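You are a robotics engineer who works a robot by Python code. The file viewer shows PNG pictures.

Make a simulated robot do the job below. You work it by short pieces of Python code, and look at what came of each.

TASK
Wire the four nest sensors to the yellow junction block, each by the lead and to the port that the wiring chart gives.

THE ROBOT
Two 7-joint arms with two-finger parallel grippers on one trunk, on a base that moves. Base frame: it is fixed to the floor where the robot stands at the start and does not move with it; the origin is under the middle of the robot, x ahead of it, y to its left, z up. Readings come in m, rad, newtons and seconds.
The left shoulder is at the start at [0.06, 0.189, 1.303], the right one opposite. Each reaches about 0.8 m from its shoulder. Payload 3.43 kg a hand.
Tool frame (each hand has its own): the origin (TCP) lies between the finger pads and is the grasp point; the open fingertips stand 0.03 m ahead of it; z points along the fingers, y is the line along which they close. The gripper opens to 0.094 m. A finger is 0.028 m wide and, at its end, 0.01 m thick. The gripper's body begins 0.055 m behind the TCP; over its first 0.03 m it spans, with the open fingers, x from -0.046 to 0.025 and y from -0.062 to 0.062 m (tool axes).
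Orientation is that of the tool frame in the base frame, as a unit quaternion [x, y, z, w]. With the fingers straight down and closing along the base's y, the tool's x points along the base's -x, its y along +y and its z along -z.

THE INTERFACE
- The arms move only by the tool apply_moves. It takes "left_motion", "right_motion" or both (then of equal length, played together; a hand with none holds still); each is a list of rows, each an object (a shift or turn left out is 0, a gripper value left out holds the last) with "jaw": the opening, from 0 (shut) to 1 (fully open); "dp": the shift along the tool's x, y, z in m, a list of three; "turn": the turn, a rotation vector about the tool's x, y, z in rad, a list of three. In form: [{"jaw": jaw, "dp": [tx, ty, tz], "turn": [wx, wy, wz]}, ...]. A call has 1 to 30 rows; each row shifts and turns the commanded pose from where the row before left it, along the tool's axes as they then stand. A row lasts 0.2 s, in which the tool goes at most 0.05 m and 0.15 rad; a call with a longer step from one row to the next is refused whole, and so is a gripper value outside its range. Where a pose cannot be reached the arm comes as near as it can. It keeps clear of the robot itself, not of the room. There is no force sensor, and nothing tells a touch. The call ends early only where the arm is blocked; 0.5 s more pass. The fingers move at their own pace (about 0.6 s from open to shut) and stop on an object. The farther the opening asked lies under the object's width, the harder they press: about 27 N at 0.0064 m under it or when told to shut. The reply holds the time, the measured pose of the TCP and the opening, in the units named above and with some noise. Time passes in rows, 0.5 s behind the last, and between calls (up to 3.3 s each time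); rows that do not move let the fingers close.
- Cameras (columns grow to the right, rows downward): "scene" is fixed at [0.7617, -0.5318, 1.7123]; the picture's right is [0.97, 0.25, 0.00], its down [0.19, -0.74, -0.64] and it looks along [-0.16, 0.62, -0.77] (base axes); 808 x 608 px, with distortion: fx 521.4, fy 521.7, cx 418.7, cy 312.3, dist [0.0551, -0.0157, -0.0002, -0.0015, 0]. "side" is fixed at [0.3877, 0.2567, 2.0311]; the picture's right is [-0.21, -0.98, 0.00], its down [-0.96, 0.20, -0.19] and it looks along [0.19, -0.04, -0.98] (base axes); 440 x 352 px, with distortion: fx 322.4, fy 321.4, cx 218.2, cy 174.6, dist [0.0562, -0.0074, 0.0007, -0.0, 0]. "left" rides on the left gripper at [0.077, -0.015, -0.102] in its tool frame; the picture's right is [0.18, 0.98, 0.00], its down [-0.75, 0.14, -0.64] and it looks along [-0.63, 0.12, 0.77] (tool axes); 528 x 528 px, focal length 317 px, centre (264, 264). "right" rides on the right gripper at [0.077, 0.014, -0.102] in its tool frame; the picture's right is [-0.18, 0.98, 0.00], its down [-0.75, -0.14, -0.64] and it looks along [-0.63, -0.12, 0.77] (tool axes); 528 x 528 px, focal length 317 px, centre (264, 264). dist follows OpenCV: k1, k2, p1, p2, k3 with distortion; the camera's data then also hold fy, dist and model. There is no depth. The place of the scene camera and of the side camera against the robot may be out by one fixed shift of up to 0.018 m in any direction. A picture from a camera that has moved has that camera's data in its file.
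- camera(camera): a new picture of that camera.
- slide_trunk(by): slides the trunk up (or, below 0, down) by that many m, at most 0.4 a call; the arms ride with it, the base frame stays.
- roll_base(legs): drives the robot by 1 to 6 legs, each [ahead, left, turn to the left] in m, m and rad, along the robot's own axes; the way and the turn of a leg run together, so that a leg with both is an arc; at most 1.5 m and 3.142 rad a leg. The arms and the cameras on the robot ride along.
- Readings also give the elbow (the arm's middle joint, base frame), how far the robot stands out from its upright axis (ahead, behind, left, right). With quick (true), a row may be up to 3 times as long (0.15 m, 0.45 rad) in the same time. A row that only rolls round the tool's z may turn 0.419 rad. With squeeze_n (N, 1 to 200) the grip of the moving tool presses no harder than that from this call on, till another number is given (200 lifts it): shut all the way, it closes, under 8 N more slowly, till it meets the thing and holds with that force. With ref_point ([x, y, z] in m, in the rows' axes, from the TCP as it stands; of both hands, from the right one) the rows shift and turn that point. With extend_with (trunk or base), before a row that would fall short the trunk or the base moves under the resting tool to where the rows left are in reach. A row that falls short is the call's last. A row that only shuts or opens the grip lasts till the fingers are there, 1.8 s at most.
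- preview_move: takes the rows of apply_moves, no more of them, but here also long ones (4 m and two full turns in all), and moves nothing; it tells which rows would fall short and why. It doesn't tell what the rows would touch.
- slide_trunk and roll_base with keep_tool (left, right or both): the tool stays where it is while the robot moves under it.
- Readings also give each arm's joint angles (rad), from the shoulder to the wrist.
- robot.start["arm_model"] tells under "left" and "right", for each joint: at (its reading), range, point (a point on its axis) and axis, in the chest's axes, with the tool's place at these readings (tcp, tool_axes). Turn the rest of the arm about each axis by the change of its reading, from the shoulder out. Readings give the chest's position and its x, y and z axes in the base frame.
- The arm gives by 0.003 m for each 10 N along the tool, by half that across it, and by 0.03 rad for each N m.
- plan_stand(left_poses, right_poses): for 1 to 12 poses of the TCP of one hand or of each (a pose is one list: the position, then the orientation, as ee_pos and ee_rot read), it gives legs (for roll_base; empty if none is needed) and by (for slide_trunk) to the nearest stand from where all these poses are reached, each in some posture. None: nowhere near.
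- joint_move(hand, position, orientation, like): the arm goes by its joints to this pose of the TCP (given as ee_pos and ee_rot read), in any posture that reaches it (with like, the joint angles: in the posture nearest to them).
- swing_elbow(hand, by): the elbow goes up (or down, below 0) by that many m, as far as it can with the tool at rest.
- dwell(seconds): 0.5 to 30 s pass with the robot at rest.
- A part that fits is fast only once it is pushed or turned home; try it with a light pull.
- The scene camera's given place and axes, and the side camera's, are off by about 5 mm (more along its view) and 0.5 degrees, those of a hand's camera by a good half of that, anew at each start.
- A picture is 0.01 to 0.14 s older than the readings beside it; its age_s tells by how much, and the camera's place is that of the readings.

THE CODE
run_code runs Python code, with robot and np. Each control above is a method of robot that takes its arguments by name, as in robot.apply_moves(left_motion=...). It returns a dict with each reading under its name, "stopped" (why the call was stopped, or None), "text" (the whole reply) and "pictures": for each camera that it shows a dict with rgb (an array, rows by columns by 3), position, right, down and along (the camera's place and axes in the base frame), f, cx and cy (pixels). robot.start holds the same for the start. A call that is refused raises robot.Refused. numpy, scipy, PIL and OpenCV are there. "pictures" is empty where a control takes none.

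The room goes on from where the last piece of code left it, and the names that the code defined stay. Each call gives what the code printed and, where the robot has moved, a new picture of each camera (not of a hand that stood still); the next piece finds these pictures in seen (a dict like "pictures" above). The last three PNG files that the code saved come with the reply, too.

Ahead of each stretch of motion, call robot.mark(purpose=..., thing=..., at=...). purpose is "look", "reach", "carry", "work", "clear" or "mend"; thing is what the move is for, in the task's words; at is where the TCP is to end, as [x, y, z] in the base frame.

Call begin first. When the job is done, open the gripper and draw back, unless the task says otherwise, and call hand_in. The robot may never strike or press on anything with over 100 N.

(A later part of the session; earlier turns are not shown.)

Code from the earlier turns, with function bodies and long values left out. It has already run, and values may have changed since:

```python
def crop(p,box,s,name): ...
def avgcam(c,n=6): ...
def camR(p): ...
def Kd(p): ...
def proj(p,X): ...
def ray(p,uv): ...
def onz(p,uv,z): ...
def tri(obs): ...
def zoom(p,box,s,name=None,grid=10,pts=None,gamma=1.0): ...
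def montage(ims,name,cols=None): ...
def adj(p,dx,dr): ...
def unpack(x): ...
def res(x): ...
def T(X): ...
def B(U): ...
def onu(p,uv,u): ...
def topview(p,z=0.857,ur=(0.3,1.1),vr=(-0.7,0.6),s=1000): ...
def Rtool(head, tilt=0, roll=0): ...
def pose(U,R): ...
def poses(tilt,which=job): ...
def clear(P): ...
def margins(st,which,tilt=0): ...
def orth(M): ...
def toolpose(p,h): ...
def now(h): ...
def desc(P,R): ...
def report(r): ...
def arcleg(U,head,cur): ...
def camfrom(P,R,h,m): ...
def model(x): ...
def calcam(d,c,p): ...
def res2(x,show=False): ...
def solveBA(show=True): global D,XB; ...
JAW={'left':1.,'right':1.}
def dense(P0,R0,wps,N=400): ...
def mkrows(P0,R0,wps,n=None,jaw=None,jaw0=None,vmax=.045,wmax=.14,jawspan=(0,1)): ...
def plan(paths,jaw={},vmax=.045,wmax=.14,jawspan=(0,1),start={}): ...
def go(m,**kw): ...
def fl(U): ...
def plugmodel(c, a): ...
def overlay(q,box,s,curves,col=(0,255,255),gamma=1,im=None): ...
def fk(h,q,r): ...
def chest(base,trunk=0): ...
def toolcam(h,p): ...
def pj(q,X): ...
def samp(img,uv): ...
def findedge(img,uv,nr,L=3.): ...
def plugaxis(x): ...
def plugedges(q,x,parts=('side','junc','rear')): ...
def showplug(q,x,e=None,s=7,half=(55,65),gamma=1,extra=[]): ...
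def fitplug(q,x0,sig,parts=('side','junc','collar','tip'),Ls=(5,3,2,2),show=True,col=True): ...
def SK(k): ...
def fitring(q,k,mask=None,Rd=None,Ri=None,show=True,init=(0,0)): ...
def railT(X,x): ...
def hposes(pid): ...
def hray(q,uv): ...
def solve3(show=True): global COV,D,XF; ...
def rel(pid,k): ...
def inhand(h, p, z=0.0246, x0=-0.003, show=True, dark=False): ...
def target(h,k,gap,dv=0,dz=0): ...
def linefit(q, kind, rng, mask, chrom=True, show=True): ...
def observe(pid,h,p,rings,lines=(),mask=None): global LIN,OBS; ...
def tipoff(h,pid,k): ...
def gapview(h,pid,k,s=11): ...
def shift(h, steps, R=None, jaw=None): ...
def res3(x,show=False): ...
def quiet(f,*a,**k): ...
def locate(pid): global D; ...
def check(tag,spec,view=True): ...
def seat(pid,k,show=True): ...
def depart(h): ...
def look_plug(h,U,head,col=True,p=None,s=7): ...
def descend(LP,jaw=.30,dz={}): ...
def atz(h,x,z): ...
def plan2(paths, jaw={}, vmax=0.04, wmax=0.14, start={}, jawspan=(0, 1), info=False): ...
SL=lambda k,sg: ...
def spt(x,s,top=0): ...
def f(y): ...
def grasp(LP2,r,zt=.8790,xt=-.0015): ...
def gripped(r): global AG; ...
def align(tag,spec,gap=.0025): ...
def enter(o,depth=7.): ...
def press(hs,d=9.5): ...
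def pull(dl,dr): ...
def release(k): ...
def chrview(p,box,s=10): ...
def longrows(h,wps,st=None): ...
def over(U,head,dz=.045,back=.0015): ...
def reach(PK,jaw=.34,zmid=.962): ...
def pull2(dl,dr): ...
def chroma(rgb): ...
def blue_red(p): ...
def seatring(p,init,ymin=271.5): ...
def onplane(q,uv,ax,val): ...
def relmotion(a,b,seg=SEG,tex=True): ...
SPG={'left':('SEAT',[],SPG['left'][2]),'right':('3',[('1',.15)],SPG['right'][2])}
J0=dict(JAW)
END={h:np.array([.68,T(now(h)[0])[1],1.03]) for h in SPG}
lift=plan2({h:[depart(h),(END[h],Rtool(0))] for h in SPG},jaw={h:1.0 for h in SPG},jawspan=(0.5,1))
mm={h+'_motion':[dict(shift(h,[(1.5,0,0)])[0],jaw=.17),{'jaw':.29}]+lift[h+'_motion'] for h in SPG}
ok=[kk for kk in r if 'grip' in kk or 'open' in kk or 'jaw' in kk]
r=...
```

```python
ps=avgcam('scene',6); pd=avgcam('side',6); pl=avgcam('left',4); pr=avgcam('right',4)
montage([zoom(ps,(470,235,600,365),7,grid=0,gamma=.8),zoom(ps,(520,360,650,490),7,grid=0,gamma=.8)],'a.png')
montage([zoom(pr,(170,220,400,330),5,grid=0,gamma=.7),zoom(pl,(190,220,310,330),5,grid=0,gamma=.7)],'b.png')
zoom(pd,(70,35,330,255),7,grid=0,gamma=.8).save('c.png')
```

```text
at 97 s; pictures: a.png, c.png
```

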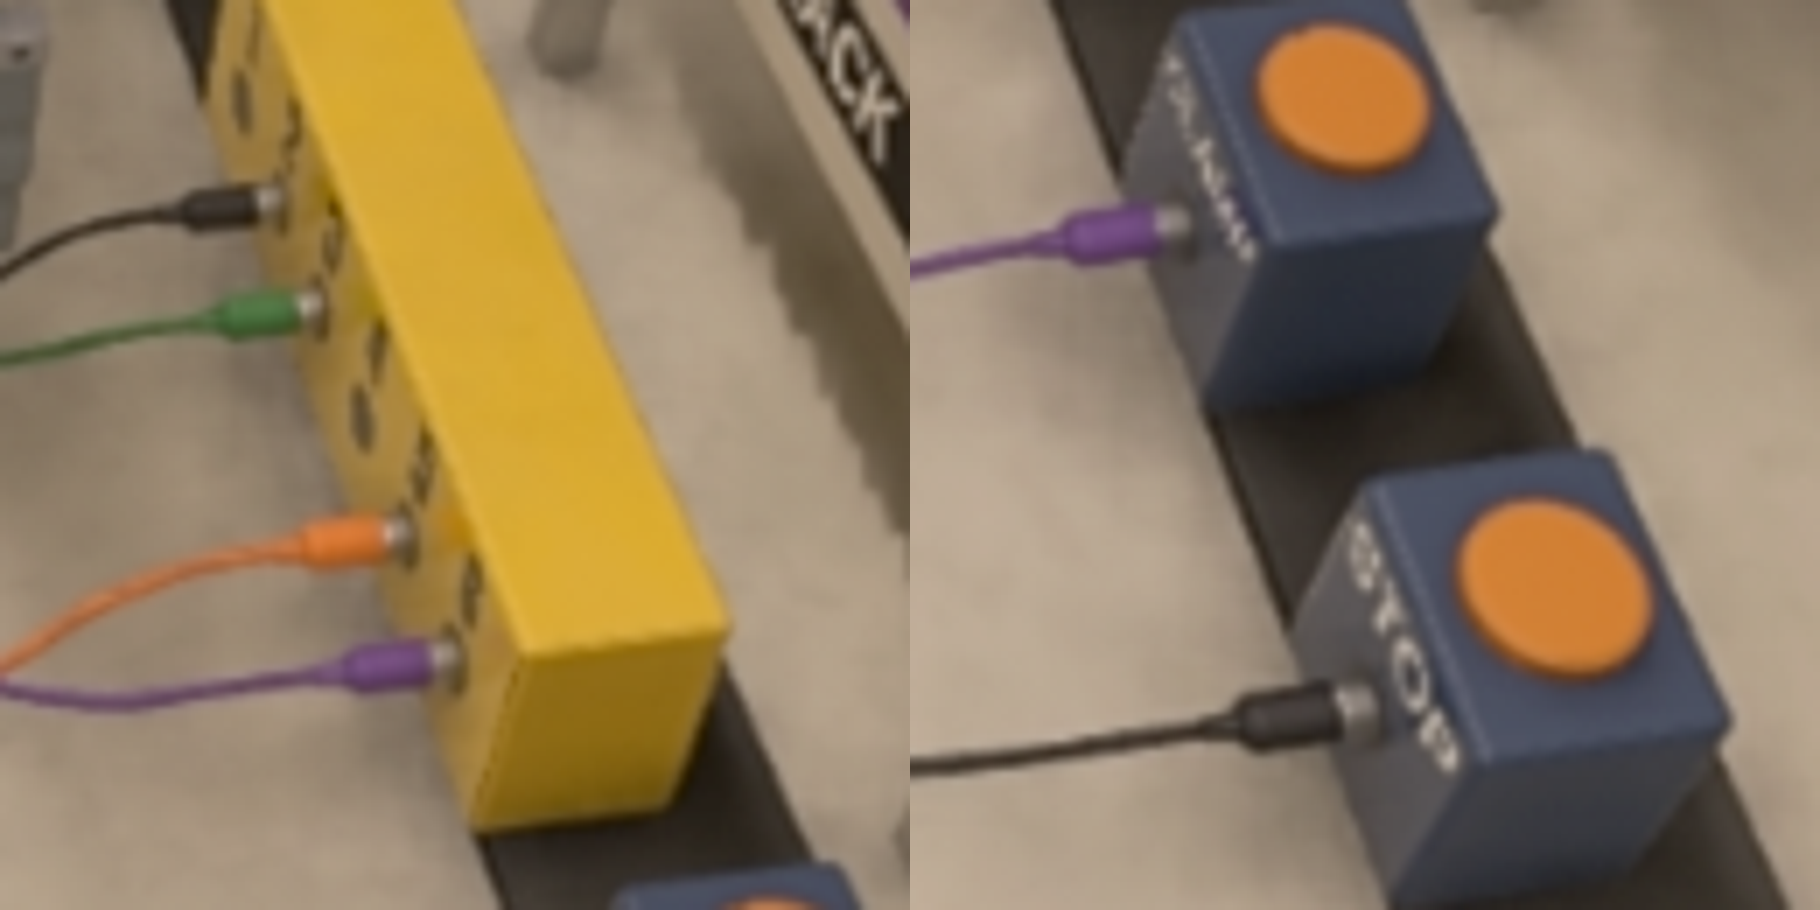

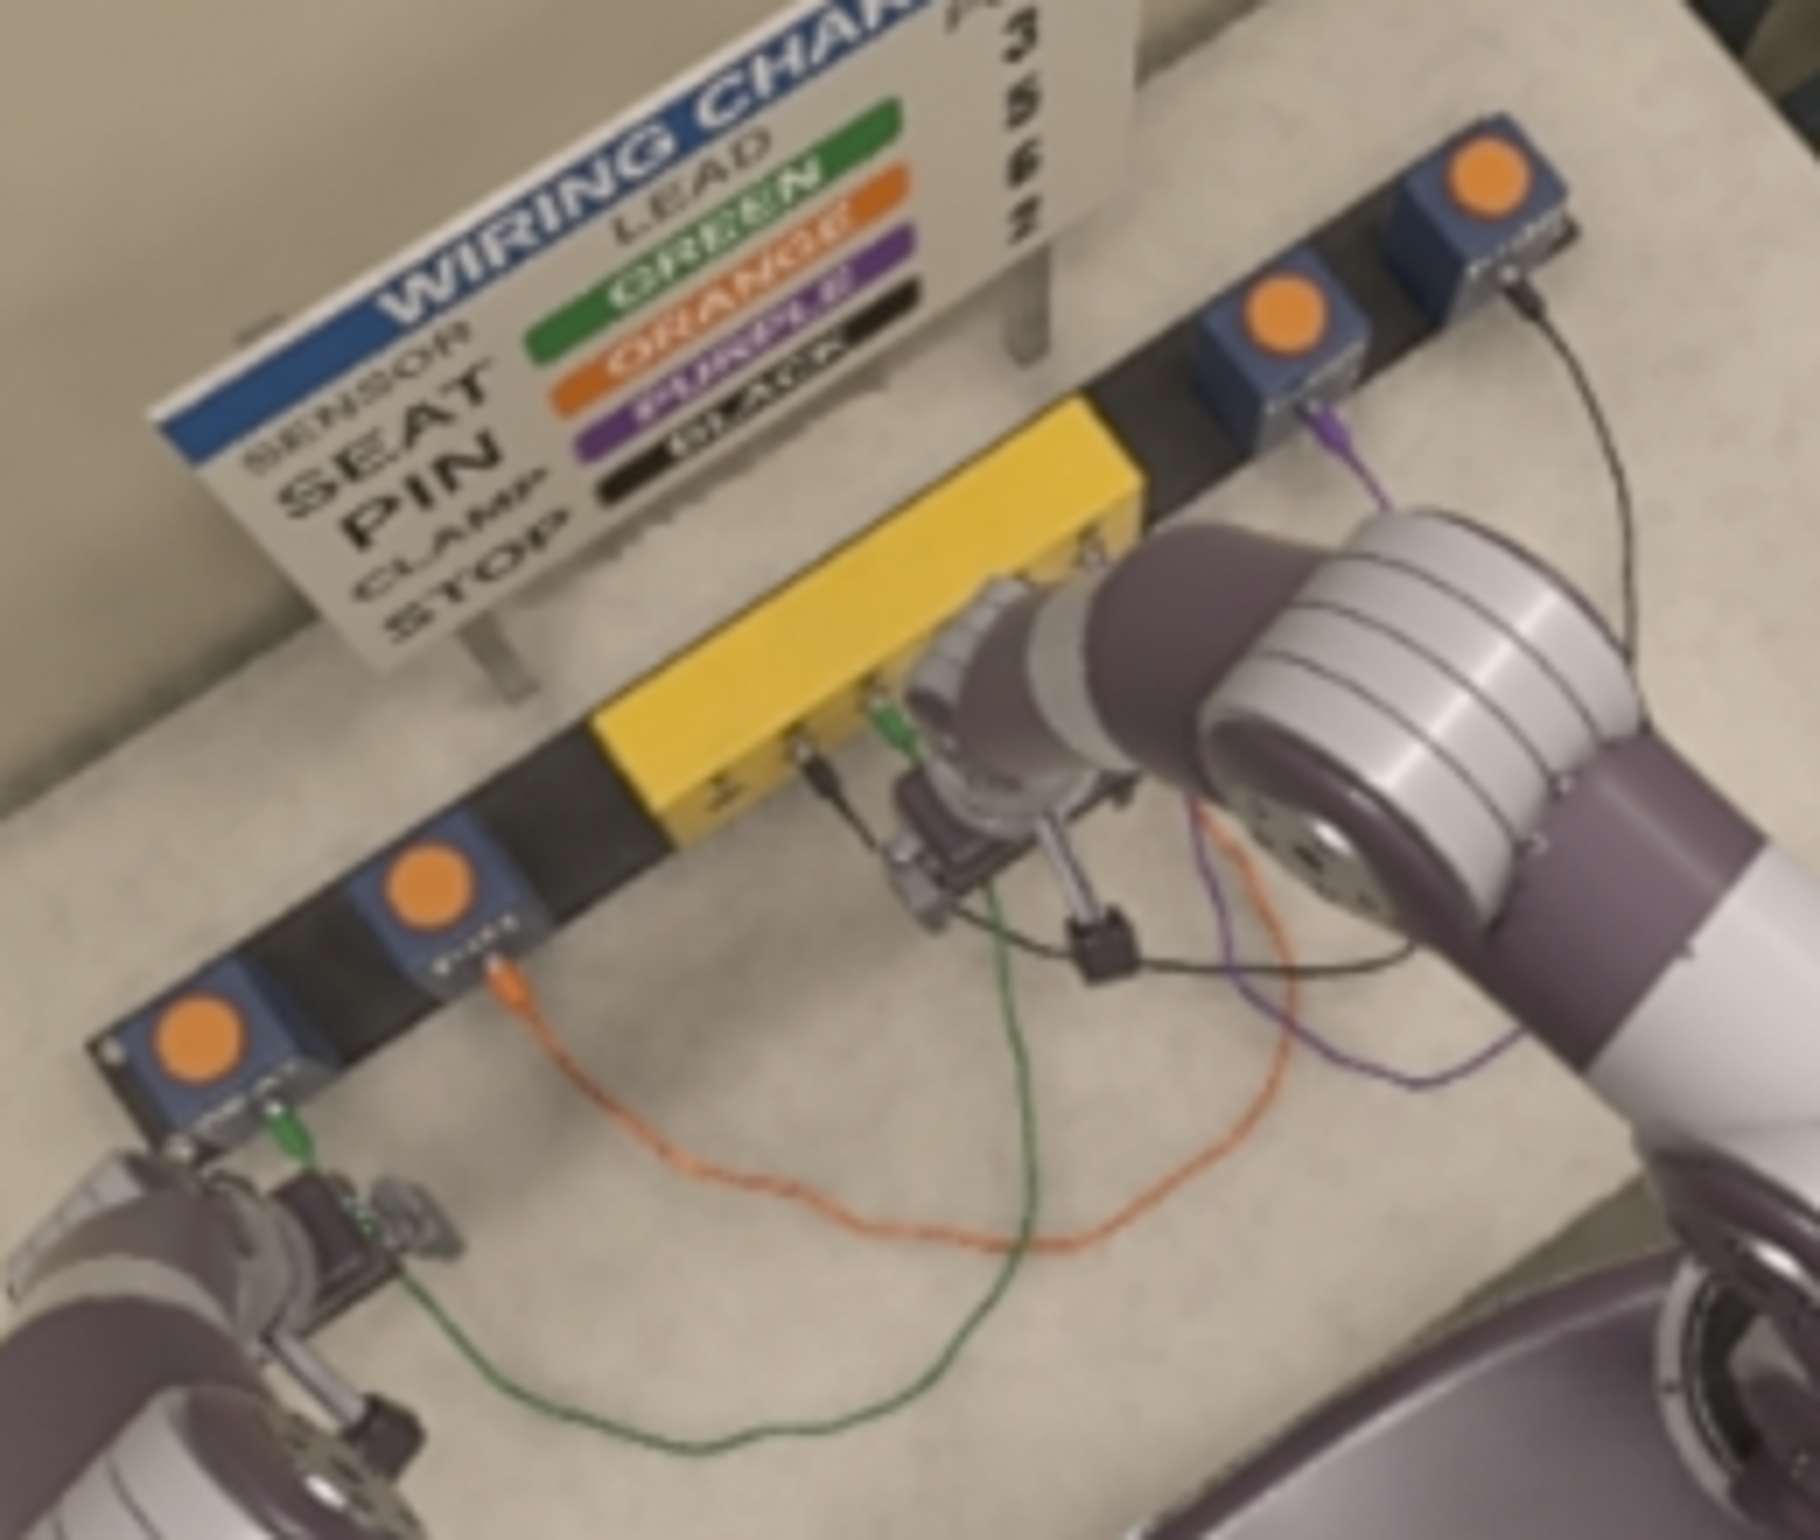

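```python
montage([zoom(pr,(180,225,380,325),6,grid=0,gamma=.7),zoom(pl,(195,225,300,325),6,grid=0,gamma=.7)],'a.png')
```

```text
at 97 s; pictures: none, as the robot has not moved
```

```python
zoom(pr,(180,225,380,325),7,grid=0,gamma=.7).save('r_end.png'); zoom(pl,(195,225,300,325),7,grid=0,gamma=.7).save('l_end.png')
```

```text
at 97 s; pictures: r_end.png, l_end.png
```

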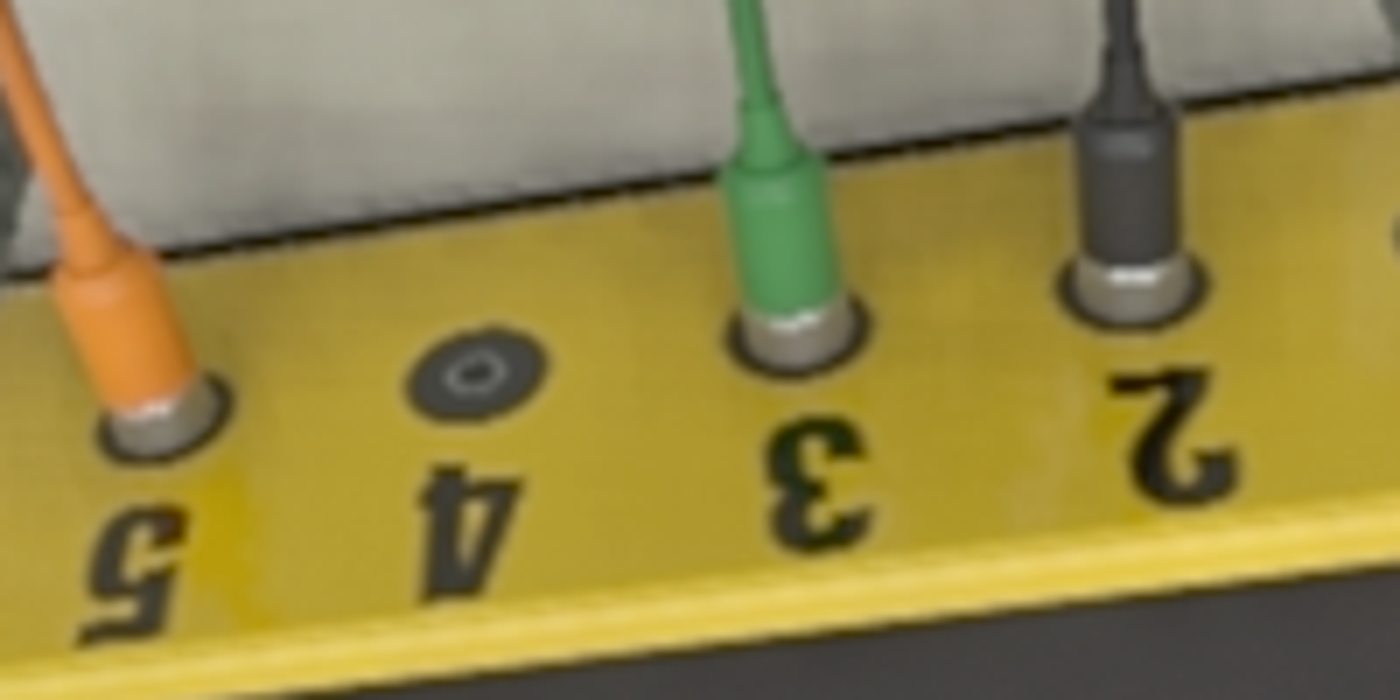

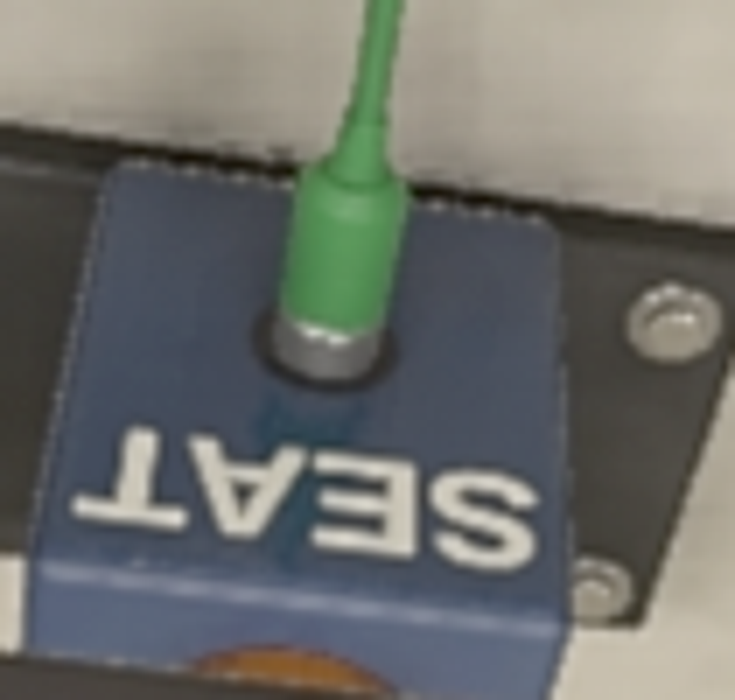

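Request:
hand_in()

```text
Handed in.
```

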